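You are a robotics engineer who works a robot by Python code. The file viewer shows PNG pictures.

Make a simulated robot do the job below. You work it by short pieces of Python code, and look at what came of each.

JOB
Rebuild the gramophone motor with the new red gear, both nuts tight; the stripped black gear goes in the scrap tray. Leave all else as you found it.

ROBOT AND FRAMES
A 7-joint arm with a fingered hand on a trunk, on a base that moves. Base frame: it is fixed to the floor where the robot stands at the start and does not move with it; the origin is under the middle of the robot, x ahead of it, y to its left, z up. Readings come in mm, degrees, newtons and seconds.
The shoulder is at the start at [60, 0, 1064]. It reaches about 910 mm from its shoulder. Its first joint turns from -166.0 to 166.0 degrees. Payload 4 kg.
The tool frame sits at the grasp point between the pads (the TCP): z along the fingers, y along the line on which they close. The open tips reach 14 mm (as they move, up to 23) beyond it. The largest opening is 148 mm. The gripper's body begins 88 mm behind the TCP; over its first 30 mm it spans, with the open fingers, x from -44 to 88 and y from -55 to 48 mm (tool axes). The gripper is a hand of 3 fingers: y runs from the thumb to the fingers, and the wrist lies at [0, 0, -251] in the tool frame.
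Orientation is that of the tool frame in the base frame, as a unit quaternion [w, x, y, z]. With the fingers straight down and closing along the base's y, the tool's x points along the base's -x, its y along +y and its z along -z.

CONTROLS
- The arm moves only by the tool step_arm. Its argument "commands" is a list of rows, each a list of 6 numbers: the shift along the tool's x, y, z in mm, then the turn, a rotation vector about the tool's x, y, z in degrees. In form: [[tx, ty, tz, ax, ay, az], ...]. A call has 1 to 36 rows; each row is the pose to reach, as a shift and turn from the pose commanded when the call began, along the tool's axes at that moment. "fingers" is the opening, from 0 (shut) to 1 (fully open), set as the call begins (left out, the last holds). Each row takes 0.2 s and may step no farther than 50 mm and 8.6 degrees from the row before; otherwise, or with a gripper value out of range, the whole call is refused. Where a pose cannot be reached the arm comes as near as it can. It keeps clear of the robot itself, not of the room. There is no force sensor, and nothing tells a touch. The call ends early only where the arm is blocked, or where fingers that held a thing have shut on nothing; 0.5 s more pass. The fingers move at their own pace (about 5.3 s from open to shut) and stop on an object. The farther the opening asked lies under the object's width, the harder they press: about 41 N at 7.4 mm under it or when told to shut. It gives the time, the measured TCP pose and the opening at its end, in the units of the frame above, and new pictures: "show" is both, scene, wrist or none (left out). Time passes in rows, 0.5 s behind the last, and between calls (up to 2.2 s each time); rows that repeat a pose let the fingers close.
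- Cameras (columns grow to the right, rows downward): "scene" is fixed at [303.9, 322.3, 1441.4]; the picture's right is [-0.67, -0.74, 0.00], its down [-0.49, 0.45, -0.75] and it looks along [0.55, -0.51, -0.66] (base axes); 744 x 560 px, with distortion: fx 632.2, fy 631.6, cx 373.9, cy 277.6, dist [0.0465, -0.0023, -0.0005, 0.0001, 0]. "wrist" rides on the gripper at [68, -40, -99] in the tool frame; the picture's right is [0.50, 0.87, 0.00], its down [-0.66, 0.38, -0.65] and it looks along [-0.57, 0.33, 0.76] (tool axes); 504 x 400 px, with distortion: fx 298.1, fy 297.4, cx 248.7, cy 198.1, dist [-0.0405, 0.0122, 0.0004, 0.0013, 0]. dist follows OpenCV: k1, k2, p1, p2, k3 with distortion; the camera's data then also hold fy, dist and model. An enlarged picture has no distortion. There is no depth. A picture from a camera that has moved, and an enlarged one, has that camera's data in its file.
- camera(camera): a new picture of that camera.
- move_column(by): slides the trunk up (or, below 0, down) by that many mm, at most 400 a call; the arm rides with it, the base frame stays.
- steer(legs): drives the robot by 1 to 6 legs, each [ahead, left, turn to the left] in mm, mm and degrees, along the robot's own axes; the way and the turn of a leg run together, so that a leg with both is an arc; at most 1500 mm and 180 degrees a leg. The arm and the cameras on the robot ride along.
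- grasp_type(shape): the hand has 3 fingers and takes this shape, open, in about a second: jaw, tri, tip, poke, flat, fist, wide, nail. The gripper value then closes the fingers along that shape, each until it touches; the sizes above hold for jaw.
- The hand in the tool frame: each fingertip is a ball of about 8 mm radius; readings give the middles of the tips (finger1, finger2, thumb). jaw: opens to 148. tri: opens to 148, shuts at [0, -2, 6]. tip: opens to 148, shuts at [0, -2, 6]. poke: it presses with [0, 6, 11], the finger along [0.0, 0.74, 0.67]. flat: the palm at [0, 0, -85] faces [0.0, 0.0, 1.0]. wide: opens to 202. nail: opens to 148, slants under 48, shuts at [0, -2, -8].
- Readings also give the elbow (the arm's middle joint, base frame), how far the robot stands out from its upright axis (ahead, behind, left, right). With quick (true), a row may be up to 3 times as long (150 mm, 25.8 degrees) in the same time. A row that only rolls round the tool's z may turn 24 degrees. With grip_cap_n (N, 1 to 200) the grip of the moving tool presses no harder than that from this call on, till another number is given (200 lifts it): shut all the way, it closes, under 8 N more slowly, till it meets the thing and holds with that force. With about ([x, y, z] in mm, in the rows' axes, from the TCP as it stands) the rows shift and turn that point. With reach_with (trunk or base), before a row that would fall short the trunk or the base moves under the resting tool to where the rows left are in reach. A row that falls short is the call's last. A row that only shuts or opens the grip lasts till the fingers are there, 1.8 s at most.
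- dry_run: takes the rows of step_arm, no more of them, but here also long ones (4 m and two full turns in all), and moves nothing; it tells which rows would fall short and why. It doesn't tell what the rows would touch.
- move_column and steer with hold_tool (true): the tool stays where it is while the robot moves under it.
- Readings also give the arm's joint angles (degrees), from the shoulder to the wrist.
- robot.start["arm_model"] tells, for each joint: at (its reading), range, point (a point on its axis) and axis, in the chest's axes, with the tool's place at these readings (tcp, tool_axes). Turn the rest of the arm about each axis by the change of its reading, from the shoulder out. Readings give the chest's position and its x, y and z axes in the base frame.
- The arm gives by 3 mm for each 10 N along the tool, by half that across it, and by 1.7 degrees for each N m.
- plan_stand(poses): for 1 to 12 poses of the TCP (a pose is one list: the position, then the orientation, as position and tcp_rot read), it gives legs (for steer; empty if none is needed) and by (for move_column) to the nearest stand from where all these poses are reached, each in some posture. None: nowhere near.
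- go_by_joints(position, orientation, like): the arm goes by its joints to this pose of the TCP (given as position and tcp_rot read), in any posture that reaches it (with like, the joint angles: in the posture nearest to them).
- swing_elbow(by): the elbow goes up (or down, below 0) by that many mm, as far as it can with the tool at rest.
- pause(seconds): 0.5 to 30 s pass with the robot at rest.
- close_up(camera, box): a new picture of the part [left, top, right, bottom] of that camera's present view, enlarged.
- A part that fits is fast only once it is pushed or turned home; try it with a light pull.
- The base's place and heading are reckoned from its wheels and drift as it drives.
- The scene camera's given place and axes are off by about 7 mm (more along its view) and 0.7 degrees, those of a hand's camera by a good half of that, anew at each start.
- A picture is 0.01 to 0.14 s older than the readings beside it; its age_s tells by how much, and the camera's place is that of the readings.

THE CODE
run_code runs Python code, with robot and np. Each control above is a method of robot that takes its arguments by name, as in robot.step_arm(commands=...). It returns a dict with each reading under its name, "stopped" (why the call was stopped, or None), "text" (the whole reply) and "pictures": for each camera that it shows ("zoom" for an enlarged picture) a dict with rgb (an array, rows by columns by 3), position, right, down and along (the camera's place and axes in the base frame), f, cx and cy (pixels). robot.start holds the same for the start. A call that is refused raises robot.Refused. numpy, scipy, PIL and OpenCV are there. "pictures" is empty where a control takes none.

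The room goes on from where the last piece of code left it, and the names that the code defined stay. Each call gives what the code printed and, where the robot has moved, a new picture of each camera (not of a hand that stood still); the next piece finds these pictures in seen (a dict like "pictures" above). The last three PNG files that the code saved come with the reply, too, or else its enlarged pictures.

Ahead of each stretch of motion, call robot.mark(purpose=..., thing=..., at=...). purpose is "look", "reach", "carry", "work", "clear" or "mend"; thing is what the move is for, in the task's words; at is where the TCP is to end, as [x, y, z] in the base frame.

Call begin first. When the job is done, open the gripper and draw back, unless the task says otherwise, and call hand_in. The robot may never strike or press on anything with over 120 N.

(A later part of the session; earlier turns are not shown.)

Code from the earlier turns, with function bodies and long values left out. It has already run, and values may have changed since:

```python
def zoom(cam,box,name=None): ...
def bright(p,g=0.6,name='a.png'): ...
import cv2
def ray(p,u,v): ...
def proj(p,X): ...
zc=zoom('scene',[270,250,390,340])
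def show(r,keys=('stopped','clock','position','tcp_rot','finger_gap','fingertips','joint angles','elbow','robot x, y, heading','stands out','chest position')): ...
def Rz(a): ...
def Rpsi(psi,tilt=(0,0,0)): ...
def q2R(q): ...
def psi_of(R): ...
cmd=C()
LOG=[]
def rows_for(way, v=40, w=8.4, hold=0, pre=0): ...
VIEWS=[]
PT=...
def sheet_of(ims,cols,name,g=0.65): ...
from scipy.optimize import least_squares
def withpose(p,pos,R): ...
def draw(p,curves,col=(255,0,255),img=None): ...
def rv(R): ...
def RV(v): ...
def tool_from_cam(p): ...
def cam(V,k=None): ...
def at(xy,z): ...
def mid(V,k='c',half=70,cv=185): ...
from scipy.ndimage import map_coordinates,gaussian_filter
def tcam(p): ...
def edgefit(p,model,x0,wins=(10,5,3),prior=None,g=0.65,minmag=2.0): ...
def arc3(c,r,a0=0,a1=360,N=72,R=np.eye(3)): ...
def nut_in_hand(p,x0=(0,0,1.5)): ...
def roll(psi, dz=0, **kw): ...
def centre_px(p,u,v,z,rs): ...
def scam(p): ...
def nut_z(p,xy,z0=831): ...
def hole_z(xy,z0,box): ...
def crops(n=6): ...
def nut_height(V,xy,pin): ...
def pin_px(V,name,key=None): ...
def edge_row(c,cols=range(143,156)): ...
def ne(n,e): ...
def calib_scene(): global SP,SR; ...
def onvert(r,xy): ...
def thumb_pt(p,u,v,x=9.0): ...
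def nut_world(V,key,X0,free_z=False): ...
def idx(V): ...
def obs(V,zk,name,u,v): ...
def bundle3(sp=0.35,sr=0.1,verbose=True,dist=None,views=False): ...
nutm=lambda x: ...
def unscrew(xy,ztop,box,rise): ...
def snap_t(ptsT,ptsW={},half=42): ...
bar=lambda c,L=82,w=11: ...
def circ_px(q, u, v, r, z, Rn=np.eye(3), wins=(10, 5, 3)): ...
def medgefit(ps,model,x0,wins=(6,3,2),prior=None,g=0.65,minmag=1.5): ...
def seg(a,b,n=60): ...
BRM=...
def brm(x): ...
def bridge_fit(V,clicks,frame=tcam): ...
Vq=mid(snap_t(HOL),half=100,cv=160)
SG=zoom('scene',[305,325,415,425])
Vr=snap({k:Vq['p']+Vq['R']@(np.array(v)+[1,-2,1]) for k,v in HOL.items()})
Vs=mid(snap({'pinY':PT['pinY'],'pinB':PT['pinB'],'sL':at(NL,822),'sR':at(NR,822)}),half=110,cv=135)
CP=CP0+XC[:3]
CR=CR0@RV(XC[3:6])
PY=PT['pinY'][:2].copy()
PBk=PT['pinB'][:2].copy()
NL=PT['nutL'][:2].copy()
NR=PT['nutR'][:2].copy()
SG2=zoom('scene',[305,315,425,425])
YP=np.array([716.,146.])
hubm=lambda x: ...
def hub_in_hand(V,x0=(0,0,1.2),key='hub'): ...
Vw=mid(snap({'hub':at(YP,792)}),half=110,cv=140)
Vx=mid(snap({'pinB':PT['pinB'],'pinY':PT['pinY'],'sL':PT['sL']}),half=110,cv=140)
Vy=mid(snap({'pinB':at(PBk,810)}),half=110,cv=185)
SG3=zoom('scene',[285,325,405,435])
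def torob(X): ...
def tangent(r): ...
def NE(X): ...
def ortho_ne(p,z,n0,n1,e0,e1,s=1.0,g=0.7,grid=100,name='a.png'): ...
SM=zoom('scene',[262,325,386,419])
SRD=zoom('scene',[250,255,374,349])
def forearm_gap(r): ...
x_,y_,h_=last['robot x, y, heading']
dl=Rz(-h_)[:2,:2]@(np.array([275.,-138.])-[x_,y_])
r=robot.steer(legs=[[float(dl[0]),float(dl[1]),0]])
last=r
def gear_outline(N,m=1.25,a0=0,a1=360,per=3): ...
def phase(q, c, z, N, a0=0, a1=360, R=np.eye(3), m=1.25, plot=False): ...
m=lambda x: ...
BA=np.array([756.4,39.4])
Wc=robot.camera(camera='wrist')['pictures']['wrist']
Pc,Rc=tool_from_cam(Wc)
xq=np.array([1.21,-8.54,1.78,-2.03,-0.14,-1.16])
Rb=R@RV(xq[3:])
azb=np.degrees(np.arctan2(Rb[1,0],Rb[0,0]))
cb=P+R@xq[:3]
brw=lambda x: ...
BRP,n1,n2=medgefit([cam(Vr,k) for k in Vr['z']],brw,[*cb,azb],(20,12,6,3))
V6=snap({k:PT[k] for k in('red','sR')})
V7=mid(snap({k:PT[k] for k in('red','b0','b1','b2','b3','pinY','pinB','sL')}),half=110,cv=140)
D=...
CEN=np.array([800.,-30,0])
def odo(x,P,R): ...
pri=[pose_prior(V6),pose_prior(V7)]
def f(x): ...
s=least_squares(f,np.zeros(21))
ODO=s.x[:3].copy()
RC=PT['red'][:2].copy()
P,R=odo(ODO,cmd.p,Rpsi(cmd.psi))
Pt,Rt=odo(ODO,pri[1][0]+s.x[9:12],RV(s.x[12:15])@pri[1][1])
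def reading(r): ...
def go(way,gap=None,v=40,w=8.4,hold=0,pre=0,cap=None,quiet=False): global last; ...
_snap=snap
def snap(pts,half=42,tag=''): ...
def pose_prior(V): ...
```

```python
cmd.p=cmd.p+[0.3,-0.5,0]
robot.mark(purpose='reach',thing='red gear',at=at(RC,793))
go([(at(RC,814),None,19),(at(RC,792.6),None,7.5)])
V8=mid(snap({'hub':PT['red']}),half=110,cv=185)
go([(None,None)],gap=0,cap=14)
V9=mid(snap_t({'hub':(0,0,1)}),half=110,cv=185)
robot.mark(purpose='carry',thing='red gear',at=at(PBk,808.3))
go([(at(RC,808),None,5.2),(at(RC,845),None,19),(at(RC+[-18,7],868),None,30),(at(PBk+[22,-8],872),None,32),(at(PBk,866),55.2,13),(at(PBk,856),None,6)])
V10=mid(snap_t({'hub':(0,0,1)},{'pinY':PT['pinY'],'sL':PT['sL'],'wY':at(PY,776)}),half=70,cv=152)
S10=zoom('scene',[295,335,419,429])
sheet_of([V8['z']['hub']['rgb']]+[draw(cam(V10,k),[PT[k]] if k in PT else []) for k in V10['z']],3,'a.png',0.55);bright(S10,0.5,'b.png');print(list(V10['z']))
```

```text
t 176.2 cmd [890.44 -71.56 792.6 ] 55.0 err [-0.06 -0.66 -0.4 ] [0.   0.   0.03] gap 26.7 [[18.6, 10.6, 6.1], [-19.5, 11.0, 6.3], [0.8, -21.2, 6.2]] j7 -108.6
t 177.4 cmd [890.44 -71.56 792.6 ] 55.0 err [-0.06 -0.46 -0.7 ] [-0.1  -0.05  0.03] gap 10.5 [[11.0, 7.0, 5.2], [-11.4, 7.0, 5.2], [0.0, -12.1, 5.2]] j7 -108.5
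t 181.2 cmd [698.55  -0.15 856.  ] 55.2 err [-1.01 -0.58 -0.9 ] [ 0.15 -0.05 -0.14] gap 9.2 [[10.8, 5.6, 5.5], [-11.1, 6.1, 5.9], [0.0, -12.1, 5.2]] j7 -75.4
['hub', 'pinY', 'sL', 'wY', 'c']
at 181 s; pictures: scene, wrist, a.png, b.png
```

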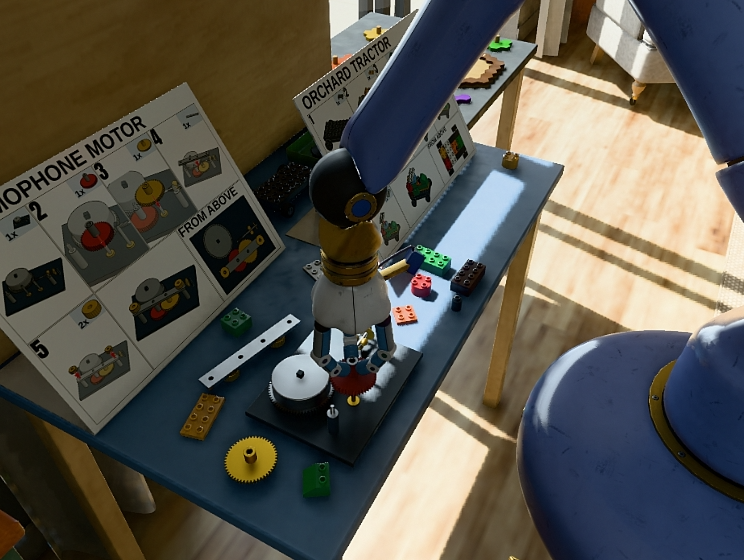

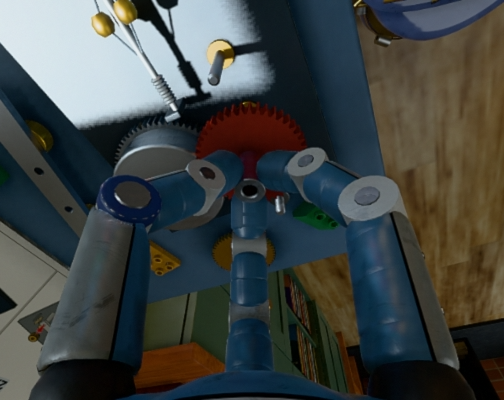

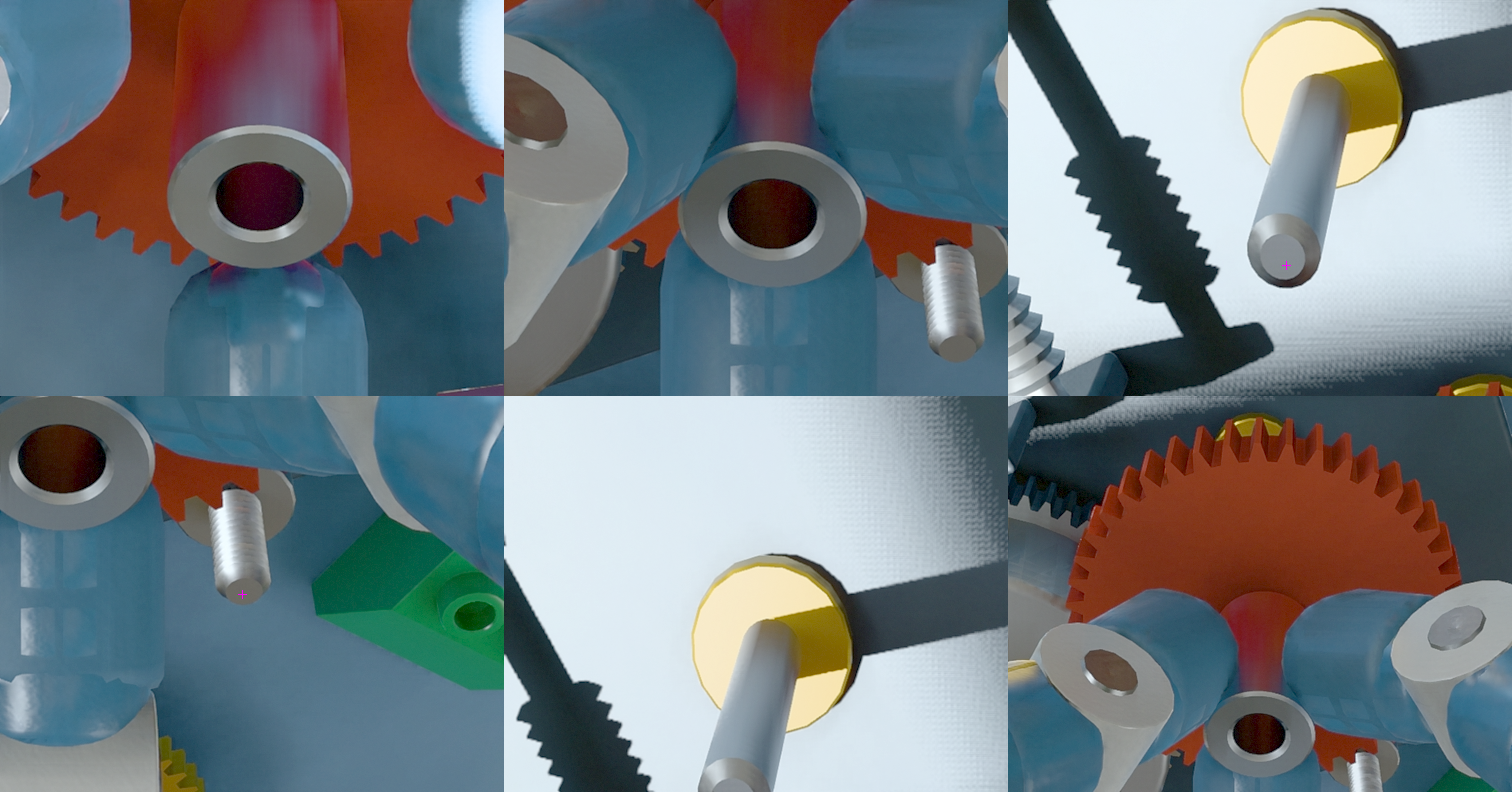

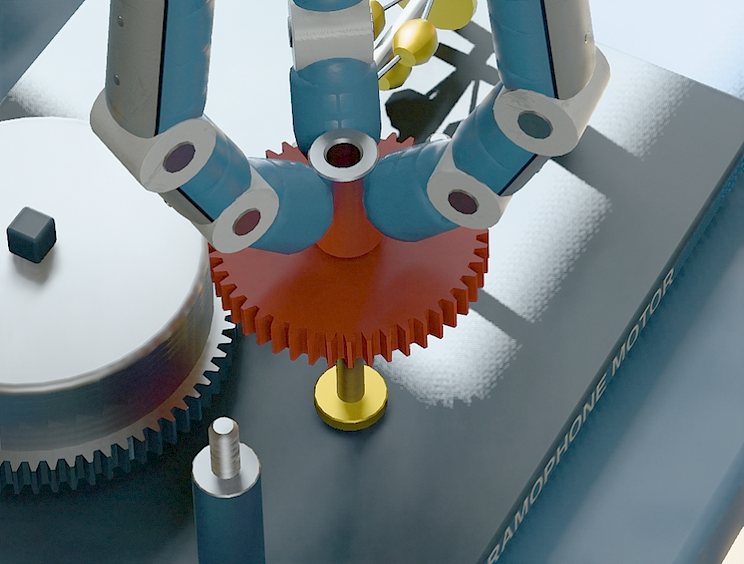

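```python
def gear_model(N,dz,thick,rh=(7.0,3.95),tips=True):
    # origin: hub top centre, z up; a tooth on +x
    cs=[arc3([0,0,-0.4],rh[0],N=60),arc3([0,0,0],rh[1],N=60)]
    cs+=[c+[0,0,-dz] for c in gear_outline(N)]
    rt=N*0.625+1.25;p=360/N
    for k in range(N):
        cs.append(arc3([0,0,-dz],rt,k*p-0.08*p,k*p+0.08*p,2));cs.append(arc3([0,0,-dz],N*0.625-1.5,k*p+0.4*p,k*p+0.6*p,2))
    return cs
GR=gear_model(44,24,8);GYm=gear_model(48,14.5,5)
def gm(M): 
    def f(x): R=RV([x[3],x[4],0])@Rz(x[5]);return [c@R.T+x[:3] for c in M]
    return f
def gear_fit(ps,M,x0,wins=(5,3,2),dph=(0,)):
    best=None
    for d in dph:
        for dx,dy in((0,0),(.5,0),(-.5,0),(0,.5),(0,-.5)):
            o=medgefit(ps,gm(M),np.array(x0,float)+[dx,dy,0,0,0,d],wins,prior=[3,3,3,3,3,5])
            if best is None or o[1]>best[1]: best=o
    return best
def locate(V,pts,sp=0.8,sr=0.12):
    P,R=pose_prior(V)
    def f(x):
        Rr=RV(x[3:])@R;out=[]
        for k,X,u,v,sg in pts: out+=list((proj(withpose(V['z'][k],P+x[:3]+Rr@CP,Rr@CR),X)[0]-[u%504,v%396])/sg)
        return np.array(out+list(x[:3]/sp)+list(x[3:]/sr))
    s=least_squares(f,np.zeros(6));V['fit']=(P+s.x[:3],RV(s.x[3:])@R)
    print('tcp-cmd',V['fit'][0]-V['p'],rv(V['fit'][1]@V['R'].T),'cost %.1f'%(2*s.cost),np.sqrt(np.diag(np.linalg.inv(s.jac.T@s.jac)))[:3])
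PT['sL']=np.array(at(NL,823.3));PT['sR']=np.array(at(NR,823.3))
locate(V10,[('pinY',PT['pinY'],1282.5,257,1),('sL',PT['sL'],245,591.5,1.5),('pinY',at(PY,775.9),1321,104,3)])
o8=gear_fit([cam(V8,'hub'),cam(V8,'c')],GR,[*PT['red'],0,0,1.45]);print('on table',o8)
o9=gear_fit([cam(V8,'hub'),cam(V8,'c'),scam(SRD)],GR,[*PT['red'],0,0,1.45]);print('on table+scene',o9)
x0=[*PBk,855,0,0,1.6]
ow=gear_fit([cam(V10,'hub'),cam(V10,'c')],GR,x0,dph=(0,-1.5,1.5));print('wrist',ow)
os_=gear_fit([scam(S10)],GR,ow[0]);print('scene',os_)
ob_=gear_fit([cam(V10,'hub'),cam(V10,'c'),scam(S10)],GR,ow[0]);print('both',ob_)
bot=lambda x:x[:3]+RV([x[3],x[4],0])@[0,0,-32]
print('bottom - shaft',[bot(o[0])-PT['pinB'] for o in(ow,os_,ob_)])
sheet_of([cv2.resize(draw(cam(V10,k),gm(GR)(ob_[0]),(0,255,0)),None,fx=1.5,fy=1.5) for k in('hub','c')],2,'a.png',0.55);sheet_of([draw(scam(S10),gm(GR)(ob_[0])+[arc3(at(PBk,775.9),7.5),PT['sL']],(0,255,0))],1,'b.png',0.55)
```

```text
tcp-cmd [-0.51  0.54 -1.24] [ 0.08 -0.02 -0.24] cost 3.5 [0.12 0.14 0.33]
on table (array([890.57, -74.18, 795.27,   0.62,  -0.17,   2.03]), 383, 472)
on table+scene (array([890.55, -71.47, 792.  ,   0.69,  -0.1 ,   2.09]), 622, 817)
wrist (array([698.42,   0.7 , 855.02,  -0.78,   0.26,   2.92]), 225, 321)
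scene (array([694.08,   3.78, 861.46,  -0.15,   0.37,   2.82]), 243, 306)
both (array([698.14,   0.69, 855.41,  -0.09,   0.05,   2.86]), 424, 583)
bottom - shaft [array([-0.27,  0.42,  4.81]), array([-4.68,  3.85, 11.25]), array([-0.43,  0.8 ,  5.19])]
at 181 s; pictures: a.png, b.png
```

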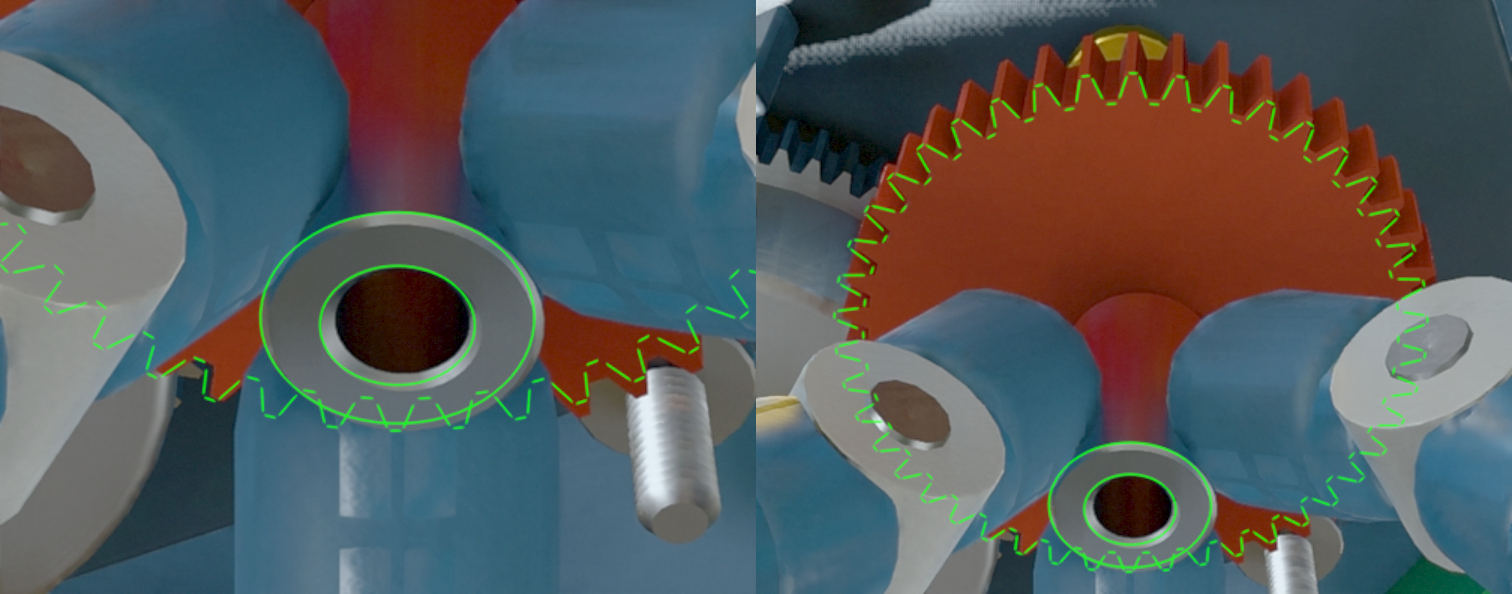

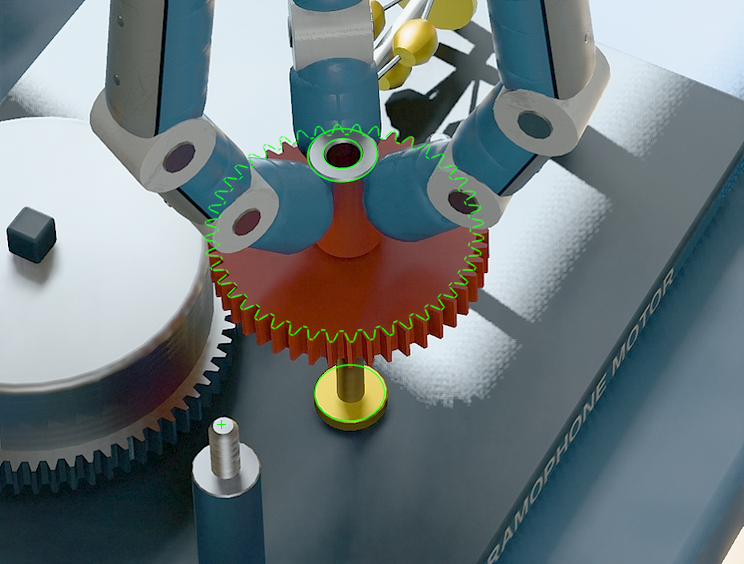

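```python
def gear_curves(N,dz,rt,rroot,wt,wr,rh,ri):
    cs=[arc3([0,0,0],rh,N=60),arc3([0,0,0],ri,N=60)];p=2*np.pi/N
    A=np.arange(N)*p
    def P(r,t): return np.stack([r*np.cos(A+t*p),r*np.sin(A+t*p),np.full(N,-dz)],1)
    for a,b,ss in((P(rroot,-wr),P(rt,-wt),(.25,.5,.75)),(P(rroot,wr),P(rt,wt),(.25,.5,.75)),(P(rt,-wt),P(rt,wt),(.35,.65)),(P(rroot,wr),P(rroot,1-wr),(.35,.65))):
        S=np.stack([a+(b-a)*s for s in ss],1);cs+=list(S)
    return cs
V6['fit']=odo(ODO,*pose_prior(V6));V7['fit']=(Pt,Rt)
res=[]
for nm,ps in(('V6',[cam(V6,'red')]),('V7',[cam(V7,'red'),cam(V7,'c')]),('V8',[cam(V8,'hub'),cam(V8,'c')]),('S',[scam(SRD)])):
    m=lambda x:[c@Rz(x[2]).T+[x[0],x[1],792.3] for c in gear_curves(44,*x[3:])]
    x0=[*RC,1.8,24,29,26.3,.11,.36,6.8,4.0]
    o=medgefit(ps,m,x0,(5,3,2),prior=[2,2,2,1,1,1,.1,.1,.5,.5]);print(nm,o);res.append(draw(ps[0],m(o[0]),(0,255,0))[:400,:504] if nm!='S' else draw(ps[0],m(o[0]),(0,255,0))[100:496,100:604])
sheet_of([cv2.resize(x,None,fx=1.5,fy=1.5) for x in res],2,'a.png',0.55)
```

```text
V6 (array([889.94, -71.62,   1.46,  22.74,  29.31,  26.88,   0.21,   0.31,   6.95,   4.02]), 254, 319)
V7 (array([890.5 , -71.69,   2.21,  23.41,  28.9 ,  26.5 ,   0.11,   0.35,   7.23,   3.77]), 404, 474)
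V8 (array([890.79, -71.7 ,   2.34,  23.33,  28.48,  26.04,   0.11,   0.35,   6.83,   4.08]), 438, 514)
S (array([890.45, -71.62,   1.38,  24.61,  28.58,  26.  ,   0.09,   0.34,   6.82,   4.  ]), 395, 445)
at 181 s; pictures: a.png
```

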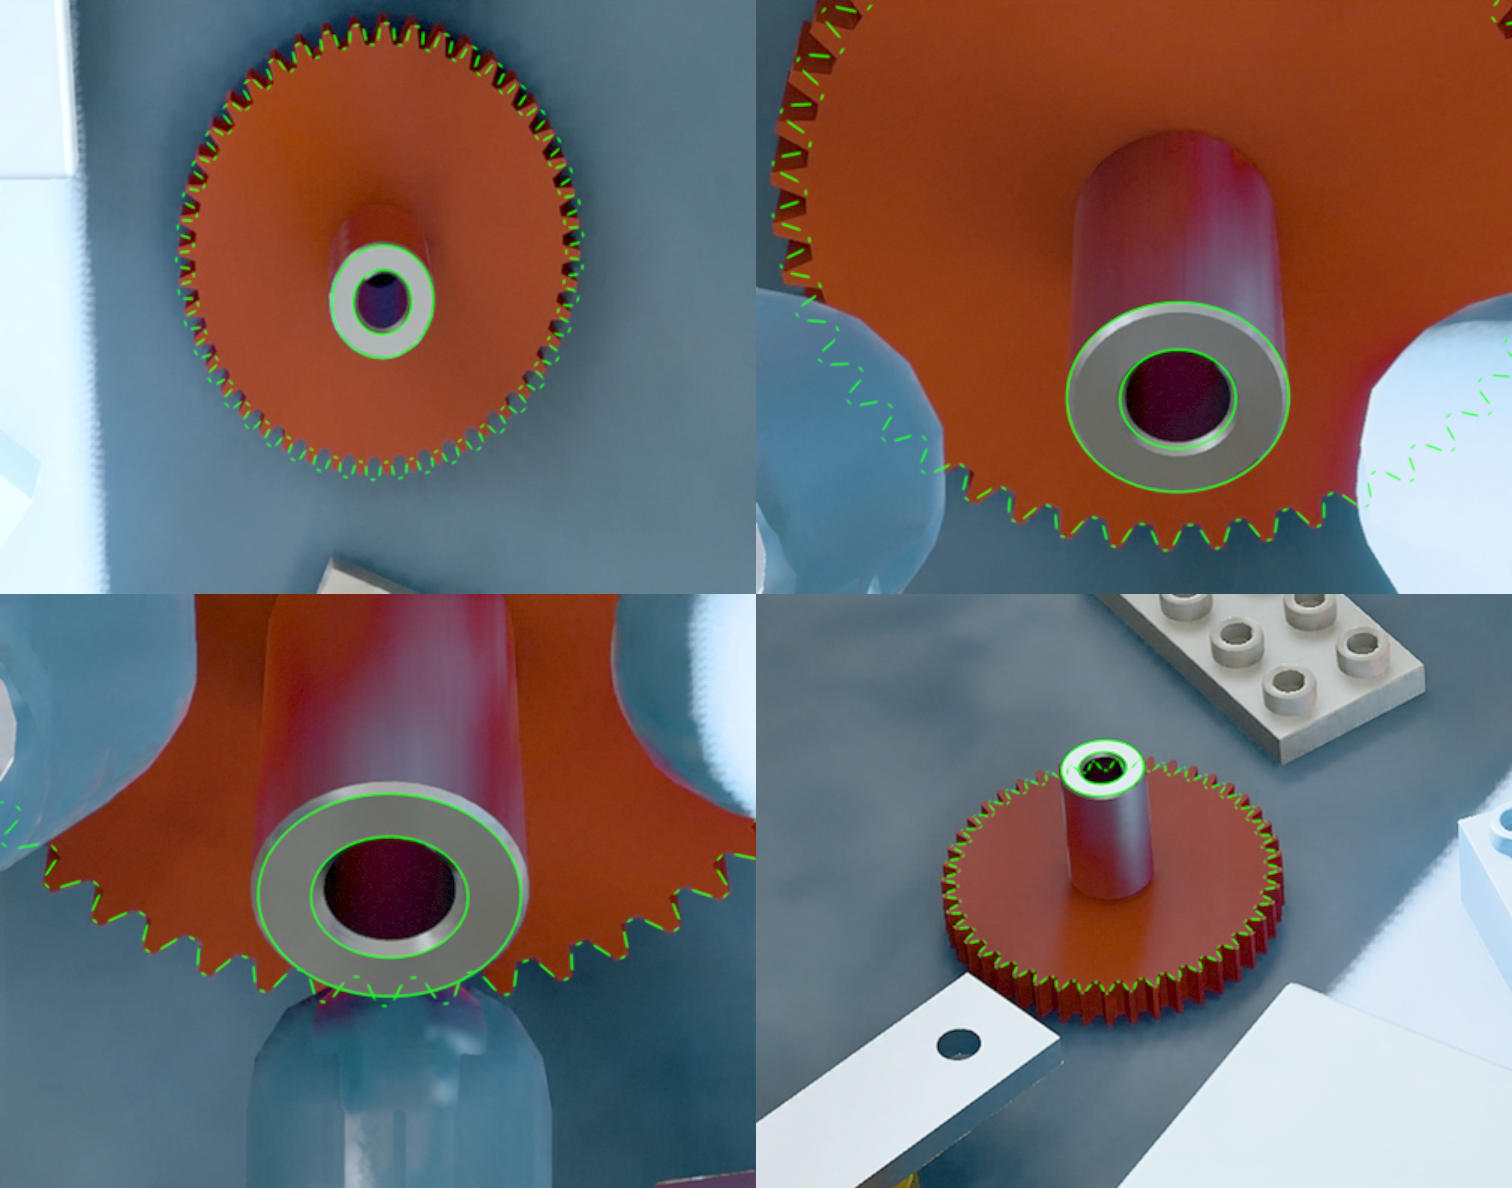

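```python
class Mod:
    def __init__(s,cs):
        s.X=np.concatenate(cs);T=np.concatenate([np.gradient(c,axis=0) for c in cs]);s.T=T/np.linalg.norm(T,axis=1)[:,None];s.cs=cs
    def R(s,x): return RV([x[3],x[4],0])@Rz(x[5])
    def at(s,x): return s.X@s.R(x).T+x[:3]
    def curves(s,x): R=s.R(x);return [c@R.T+x[:3] for c in s.cs]
def rfit(ps,M,x0,starts,wins=(6,3,2),prior=(3,3,3,4,4,5),minmag=1.5):
    ims=[gaussian_filter((p['rgb']/255.)**0.6*255,(0.8,0.8,0)).astype(np.float32) for p in ps];out=[];x0=np.array(x0,float)
    for st in starts:
        x=x0+st
        for win in wins:
            D=[];X=M.at(x);X2=X+0.1*M.T@M.R(x).T
            for p,im in zip(ps,ims):
                H,W=im.shape[:2];uv=proj(p,X);t=proj(p,X2)-uv;n=np.stack([t[:,1],-t[:,0]],1);n/=np.linalg.norm(n,axis=1)[:,None]
                s=np.arange(-win,win+.01,0.25);S=(uv[:,None]+s[None,:,None]*n[:,None]).astype(np.float32)
                pr=cv2.remap(im,S[...,0],S[...,1],cv2.INTER_LINEAR,borderMode=cv2.BORDER_REPLICATE)
                g=gaussian_filter(np.linalg.norm(np.gradient(pr,axis=1),axis=2)*4,(0,1.5));j=g.argmax(1)
                ok=(g.max(1)>minmag)&(j>0)&(j<len(s)-1)&(uv[:,0]>3)&(uv[:,0]<W-3)&(uv[:,1]>3)&(uv[:,1]<H-3)
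                D.append((p,(uv+s[j][:,None]*n)[ok],n[ok],ok))
            def f(y):
                X=M.at(y);return np.concatenate([((proj(p,X[ok])-T)*N).sum(1) for p,T,N,ok in D]+[(y-x0)/np.array(prior)])
            r=least_squares(f,x,loss='cauchy',f_scale=max(0.6,win/6),max_nfev=12);x=r.x
        out.append((float(np.exp(-r.fun**2/1.0).sum()),x))
    out.sort(key=lambda t:-t[0]);return out[0][1],round(out[0][0])
rng=np.random.default_rng(0)
ST=[np.zeros(6)]+list(rng.normal(size=(30,6))*[.3,.3,.3,1.2,1.2,1.2])
MR=Mod(gear_curves(44,24,28.7,26.15,.105,.35,6.85,4.05))
print('table',rfit([cam(V8,'hub'),cam(V8,'c')],MR,[*PT['red'],0,0,1.8],ST),rfit([cam(V8,'hub'),cam(V8,'c'),scam(SRD)],MR,[*PT['red'],0,0,1.8],ST))
print('gripped',rfit([cam(V9,'hub'),cam(V9,'c')],MR,[*PT['red'],0,0,1.8],ST))
x0=[698.1,0.5,855,0,0,2]
ow=rfit([cam(V10,'hub'),cam(V10,'c')],MR,x0,ST);os_=rfit([scam(S10)],MR,x0,ST,prior=(3,3,.03,4,4,5));ob_=rfit([cam(V10,'hub'),cam(V10,'c'),scam(S10)],MR,x0,ST)
for o in(ow,os_,ob_): print(o,'bottom - shaft',bot(o[0])-PT['pinB'])
sheet_of([cv2.resize(draw(cam(V10,k),MR.curves(ob_[0]),(0,255,0)),None,fx=1.5,fy=1.5) for k in('hub','c')],2,'a.png',0.55);sheet_of([cv2.resize(draw(scam(S10),MR.curves(ob_[0]),(0,255,0))[100:440,150:550],None,fx=2.5,fy=2.5)],1,'b.png',0.55)
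```

```text
table (array([890.85, -71.18, 791.67,   0.6 ,  -0.02,   2.36]), 384) (array([890.82, -71.37, 791.89,   0.57,   0.1 ,   2.35]), 626)
gripped (array([889.73, -71.19, 792.43,   0.88,   0.56,   1.8 ]), 345)
(array([697.95,   0.71, 855.77,  -0.2 ,   0.81,   2.95]), 287) bottom - shaft [-1.05  0.75  5.56]
(array([695.19,   2.83, 859.78,   0.17,   2.27,  -0.19]), 254) bottom - shaft [-4.62  3.08  9.58]
(array([697.96,   0.99, 855.43,   0.8 ,   0.93,   2.24]), 441) bottom - shaft [-1.11  1.59  5.22]
at 181 s; pictures: a.png, b.png
```

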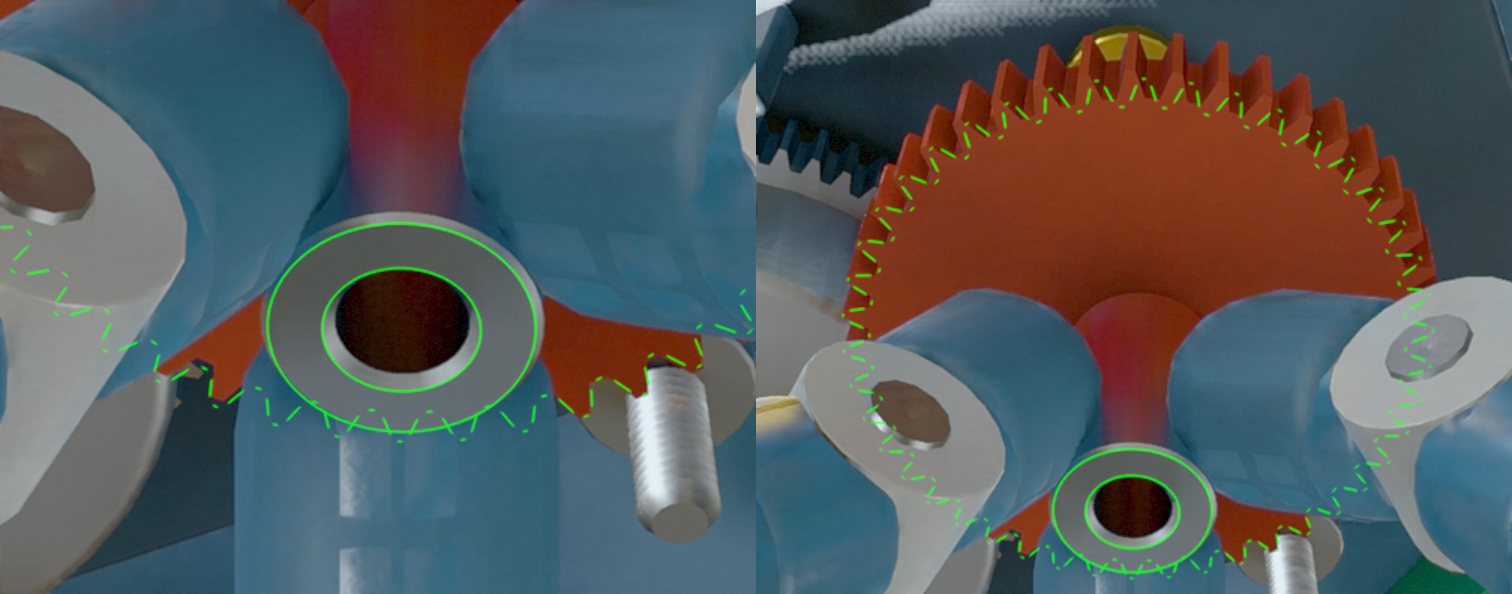

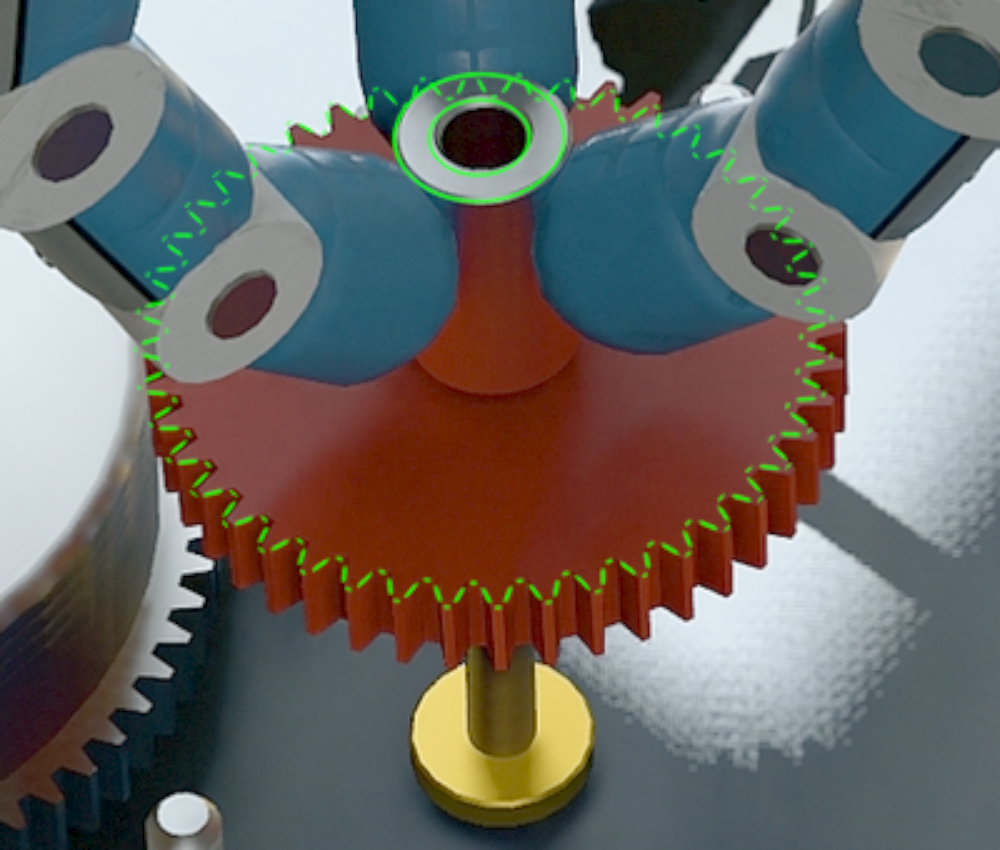

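```python
print(phase(scam(S10),[697.9,0.4],831.5,44,60,220))
GR_=PBk+[0.65,-0.55]
go([(at(GR_,853),54.6,3),(at(GR_,844),None,2.3),(at(GR_,834),None,3.4)])
V11=mid(snap_t({'hub':(0,0,1)},{'pinY':PT['pinY']}),half=70,cv=152)
P,R=reading(last)
assert abs(P[2]-cmd.p[2]+1)<2.2
go([(at(GR_,819),None,4)])
V12=mid(snap_t({'hub':(0,0,1)},{'pinY':PT['pinY']}),half=70,cv=152)
S12=zoom('scene',[295,335,419,429])
sheet_of([V11['z']['hub']['rgb'],V11['z']['c']['rgb'],V12['z']['hub']['rgb'],V12['z']['c']['rgb']],2,'a.png',0.55)
sheet_of([cv2.resize(S12['rgb'][180:540,100:560],None,fx=2.5,fy=2.5,interpolation=cv2.INTER_CUBIC)],1,'b.png',0.55)
```

```text
(1.81, 0.35)
t 183.2 cmd [699.2  -0.7 834. ] 54.6 err [ 1.44  0.37 -1.8 ] [-0.05  0.1   0.1 ] gap 9.1 [[10.8, 5.6, 5.5], [-11.1, 6.1, 5.9], [0.0, -12.1, 5.2]] j7 -73.0
t 184.4 cmd [699.2  -0.7 819. ] 54.6 err [-0.76 -1.73 -1.9 ] [ 0.    0.   -0.05] gap 9.1 [[10.8, 5.6, 5.5], [-11.1, 6.1, 5.9], [0.0, -12.1, 5.2]] j7 -71.0
at 184 s; pictures: scene, wrist, a.png, b.png
```

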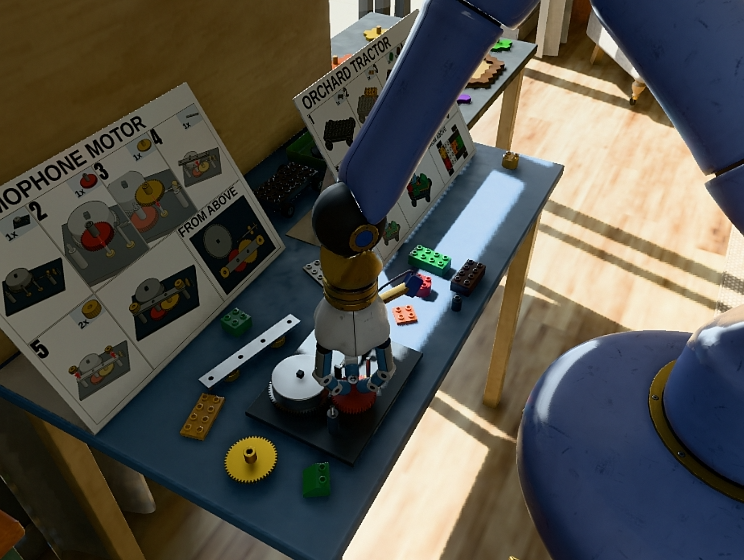

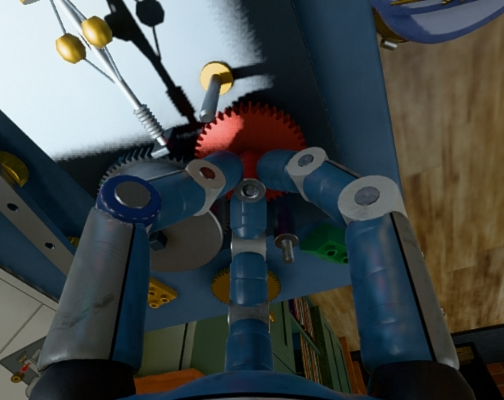

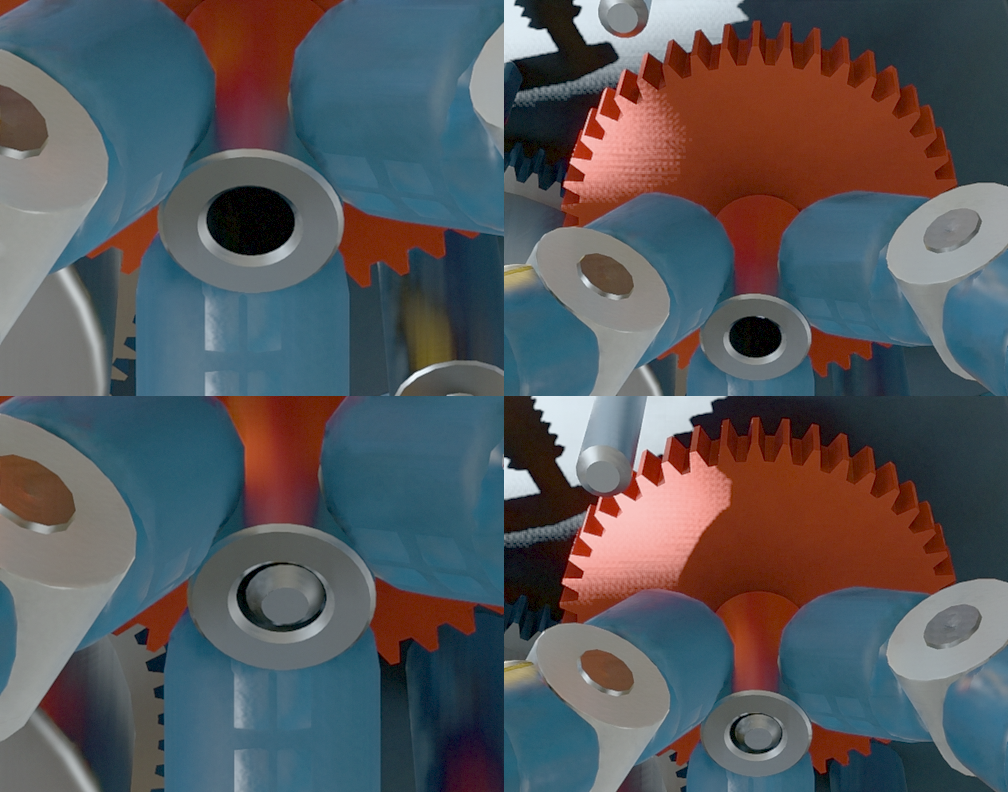

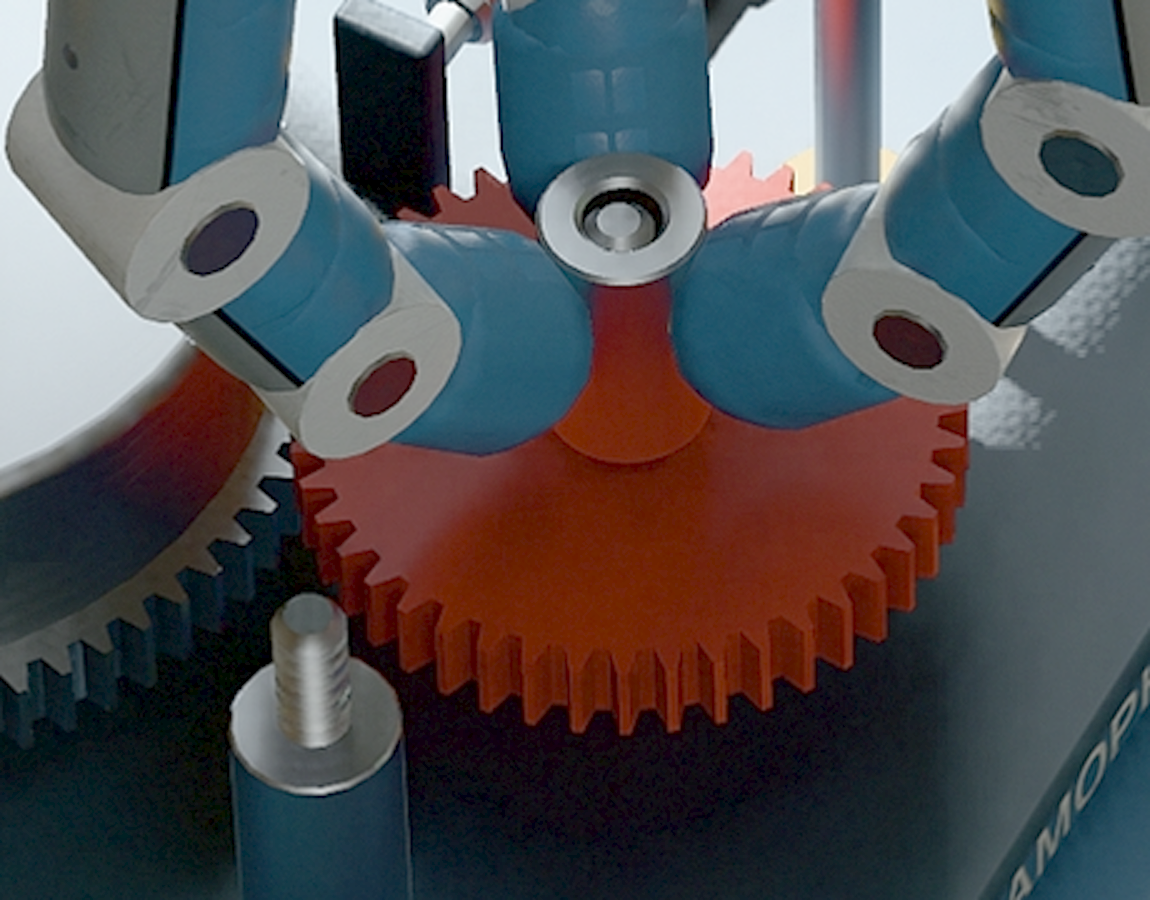

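```python
zh=onvert(ray(scam(S12),100+622/2.5,180+218/2.5),PBk)[2];print(zh)
ph=phase(scam(S12),PBk,zh-24,44,70,220);print(ph,phase(scam(S12),PBk,zh-24,44,70,150),phase(scam(SG2),PBk,783.8,44,70,150))
dps=float(np.clip(1.6-ph[0],-1.5,1.5))
robot.mark(purpose='work',thing='red gear',at=at(PBk,807.5))
GR_=PBk+[0.45,-0.4]
go([(at(GR_,817.5),cmd.psi+dps),(at(GR_,807.2),None,1.8)])
V13=mid(snap_t({'hub':(0,0,1)},{'pinY':PT['pinY']}),half=70,cv=152)
S13=zoom('scene',[295,335,419,429])
sheet_of([Vy['z']['pinB']['rgb'],V13['z']['hub']['rgb'],V13['z']['c']['rgb']],3,'a.png',0.55)
sheet_of([cv2.resize(draw(scam(S13),[arc3(at(PBk,807.8),6.85),arc3(at(PBk,783.8),28.7)],(0,255,0))[180:540,100:560],None,fx=2.5,fy=2.5,interpolation=cv2.INTER_CUBIC)],1,'b.png',0.55)
```

```text
818.2606774684333
(0.7, 0.44) (1.02, 0.54) (1.57, 0.75)
t 186.3 cmd [699.    -0.55 807.2 ] 55.5 err [ 0.34  0.02 -0.5 ] [ 0.    0.   -0.03] gap 9.7 [[10.8, 5.6, 5.5], [-11.1, 6.1, 5.9], [0.0, -12.1, 5.2]] j7 -70.6
at 186 s; pictures: scene, wrist, a.png, b.png
```

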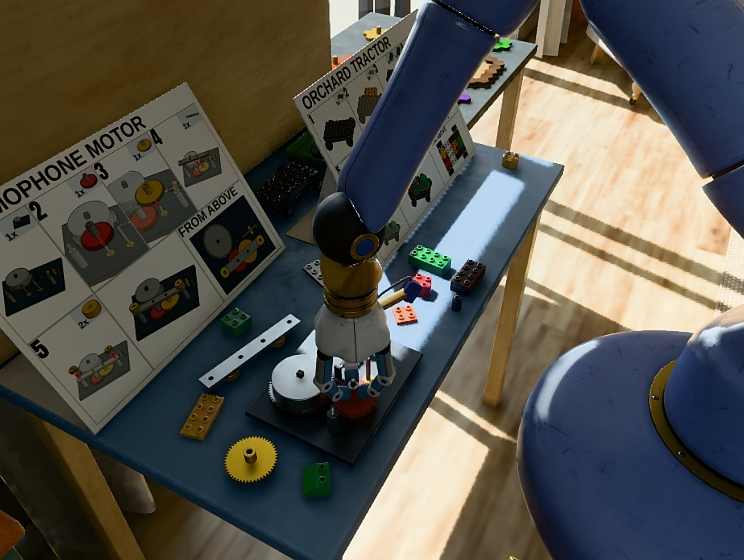

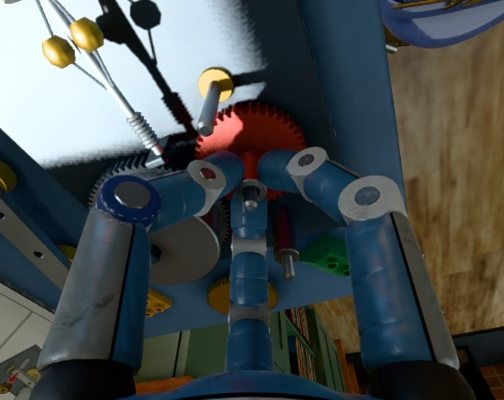

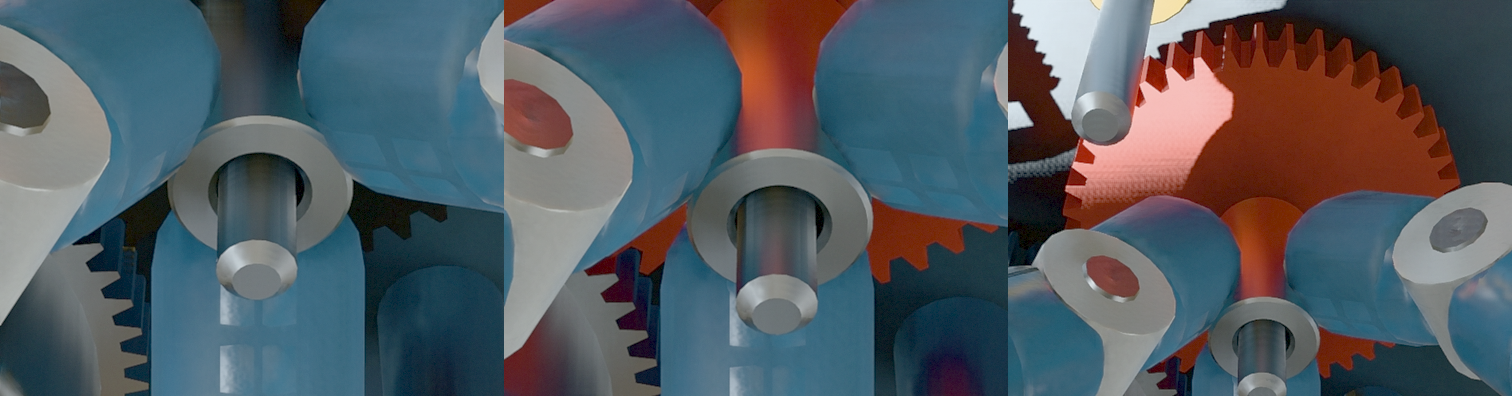

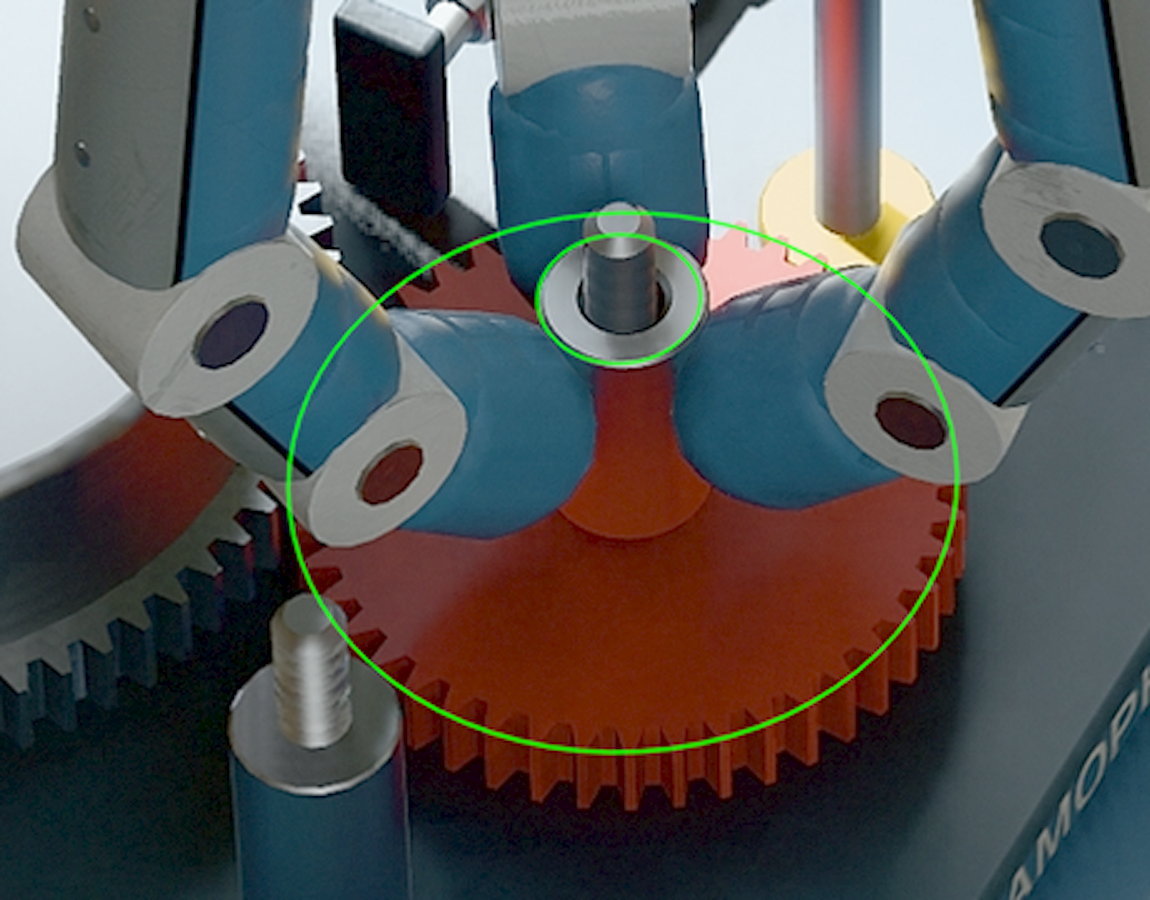

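```python
cmd.p=cmd.p+[-0.2,0.1,-1.0]
MY=Mod(gear_curves(48,14.5,31.2,28.65,.105,.35,6.85,4.05))
m=lambda x:[c@Rz(x[2]).T+[x[0],x[1],807.8] for c in gear_curves(48,*x[3:])]
for ps in([cam(Vs,'pinY'),cam(Vs,'c')],[scam(SG)]): print(medgefit(ps,m,[*PY,7.05,14.5,31.2,28.65,.105,.35,6.85,4.05],(5,3,2),prior=[2,2,2,1,1,1,.1,.1,.5,.5]))
oy=rfit([cam(Vw,'hub'),cam(Vw,'c')],MY,[*YP,792.3,0,0,7],ST,prior=(3,3,.3,.3,.3,5));print('parked',oy)
YG=oy[0][:2].copy() if np.linalg.norm(oy[0][:2]-YP)<1.5 else YP
robot.mark(purpose='clear',thing='red gear',at=at(PBk,846))
go([(at(GR_,846),None,14)],gap=27,pre=1)
V14=mid(snap({'pinB':PT['pinB']}),half=110,cv=140)
robot.mark(purpose='reach',thing='yellow gear',at=at(YG,793.5))
go([(at(PBk+[3,22],852),53,25),(at(YG-[2,18],846),42,35),(at(YG,822),40,25)])
V15=mid(snap({'hub':at(YG,792)}),half=110,cv=140);S15=zoom('scene',[295,335,419,429])
print(rfit([cam(V15,'hub'),cam(V15,'c')],MY,[*YG,792.3,0,0,7],ST,prior=(3,3,.3,.3,.3,5)))
print('red phase',phase(scam(S15),PBk,783.8,44,70,150),phase(scam(S15),PBk,783.8,44,0,300),'barrel',phase(scam(S15),BA,783.8,68,170,260),phase(scam(SM),BA,783.8,68,170,260))
sheet_of([draw(cam(V15,'hub'),[arc3(at(YG,792.3),6.85),arc3(at(YG,792.3),4.05)]),V15['z']['c']['rgb'],V14['z']['c']['rgb']],3,'a.png',0.55);bright(S15,0.5,'b.png')
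```

```text
(array([711.9 , -37.84,   6.75,  14.53,  31.06,  28.57,   0.12,   0.33,   7.2 ,   3.86]), 615, 648)
(array([712.11, -38.27,   6.9 ,  15.03,  31.03,  28.54,   0.11,   0.34,   6.95,   4.07]), 532, 556)
parked (array([715.94, 147.24, 791.84,  -1.03,   0.22,   6.84]), 488)
t 188.4 cmd [699.    -0.55 846.  ] 55.5 err [ 1.94 -0.48  0.7 ] [-0.1  -0.05  0.07] gap 26.5 [[18.7, 10.7, 6.2], [-17.7, 11.1, 6.0], [-0.5, -20.5, 6.8]] j7 -75.6
t 190.2 cmd [715.94 147.24 822.  ] 40 err [ 0.91 -1.16 -0.7 ] [-0.19  0.18  0.17] gap 26.5 [[18.7, 10.7, 6.2], [-17.7, 11.1, 6.0], [-0.5, -20.5, 6.8]] j7 -54.2
(array([716.12, 145.7 , 791.98,  -0.87,   0.1 ,   7.13]), 418)
red phase (1.45, 0.73) (0.7, 0.49) barrel (4.78, 0.17) (4.72, 0.16)
at 190 s; pictures: scene, wrist, a.png, b.png
```

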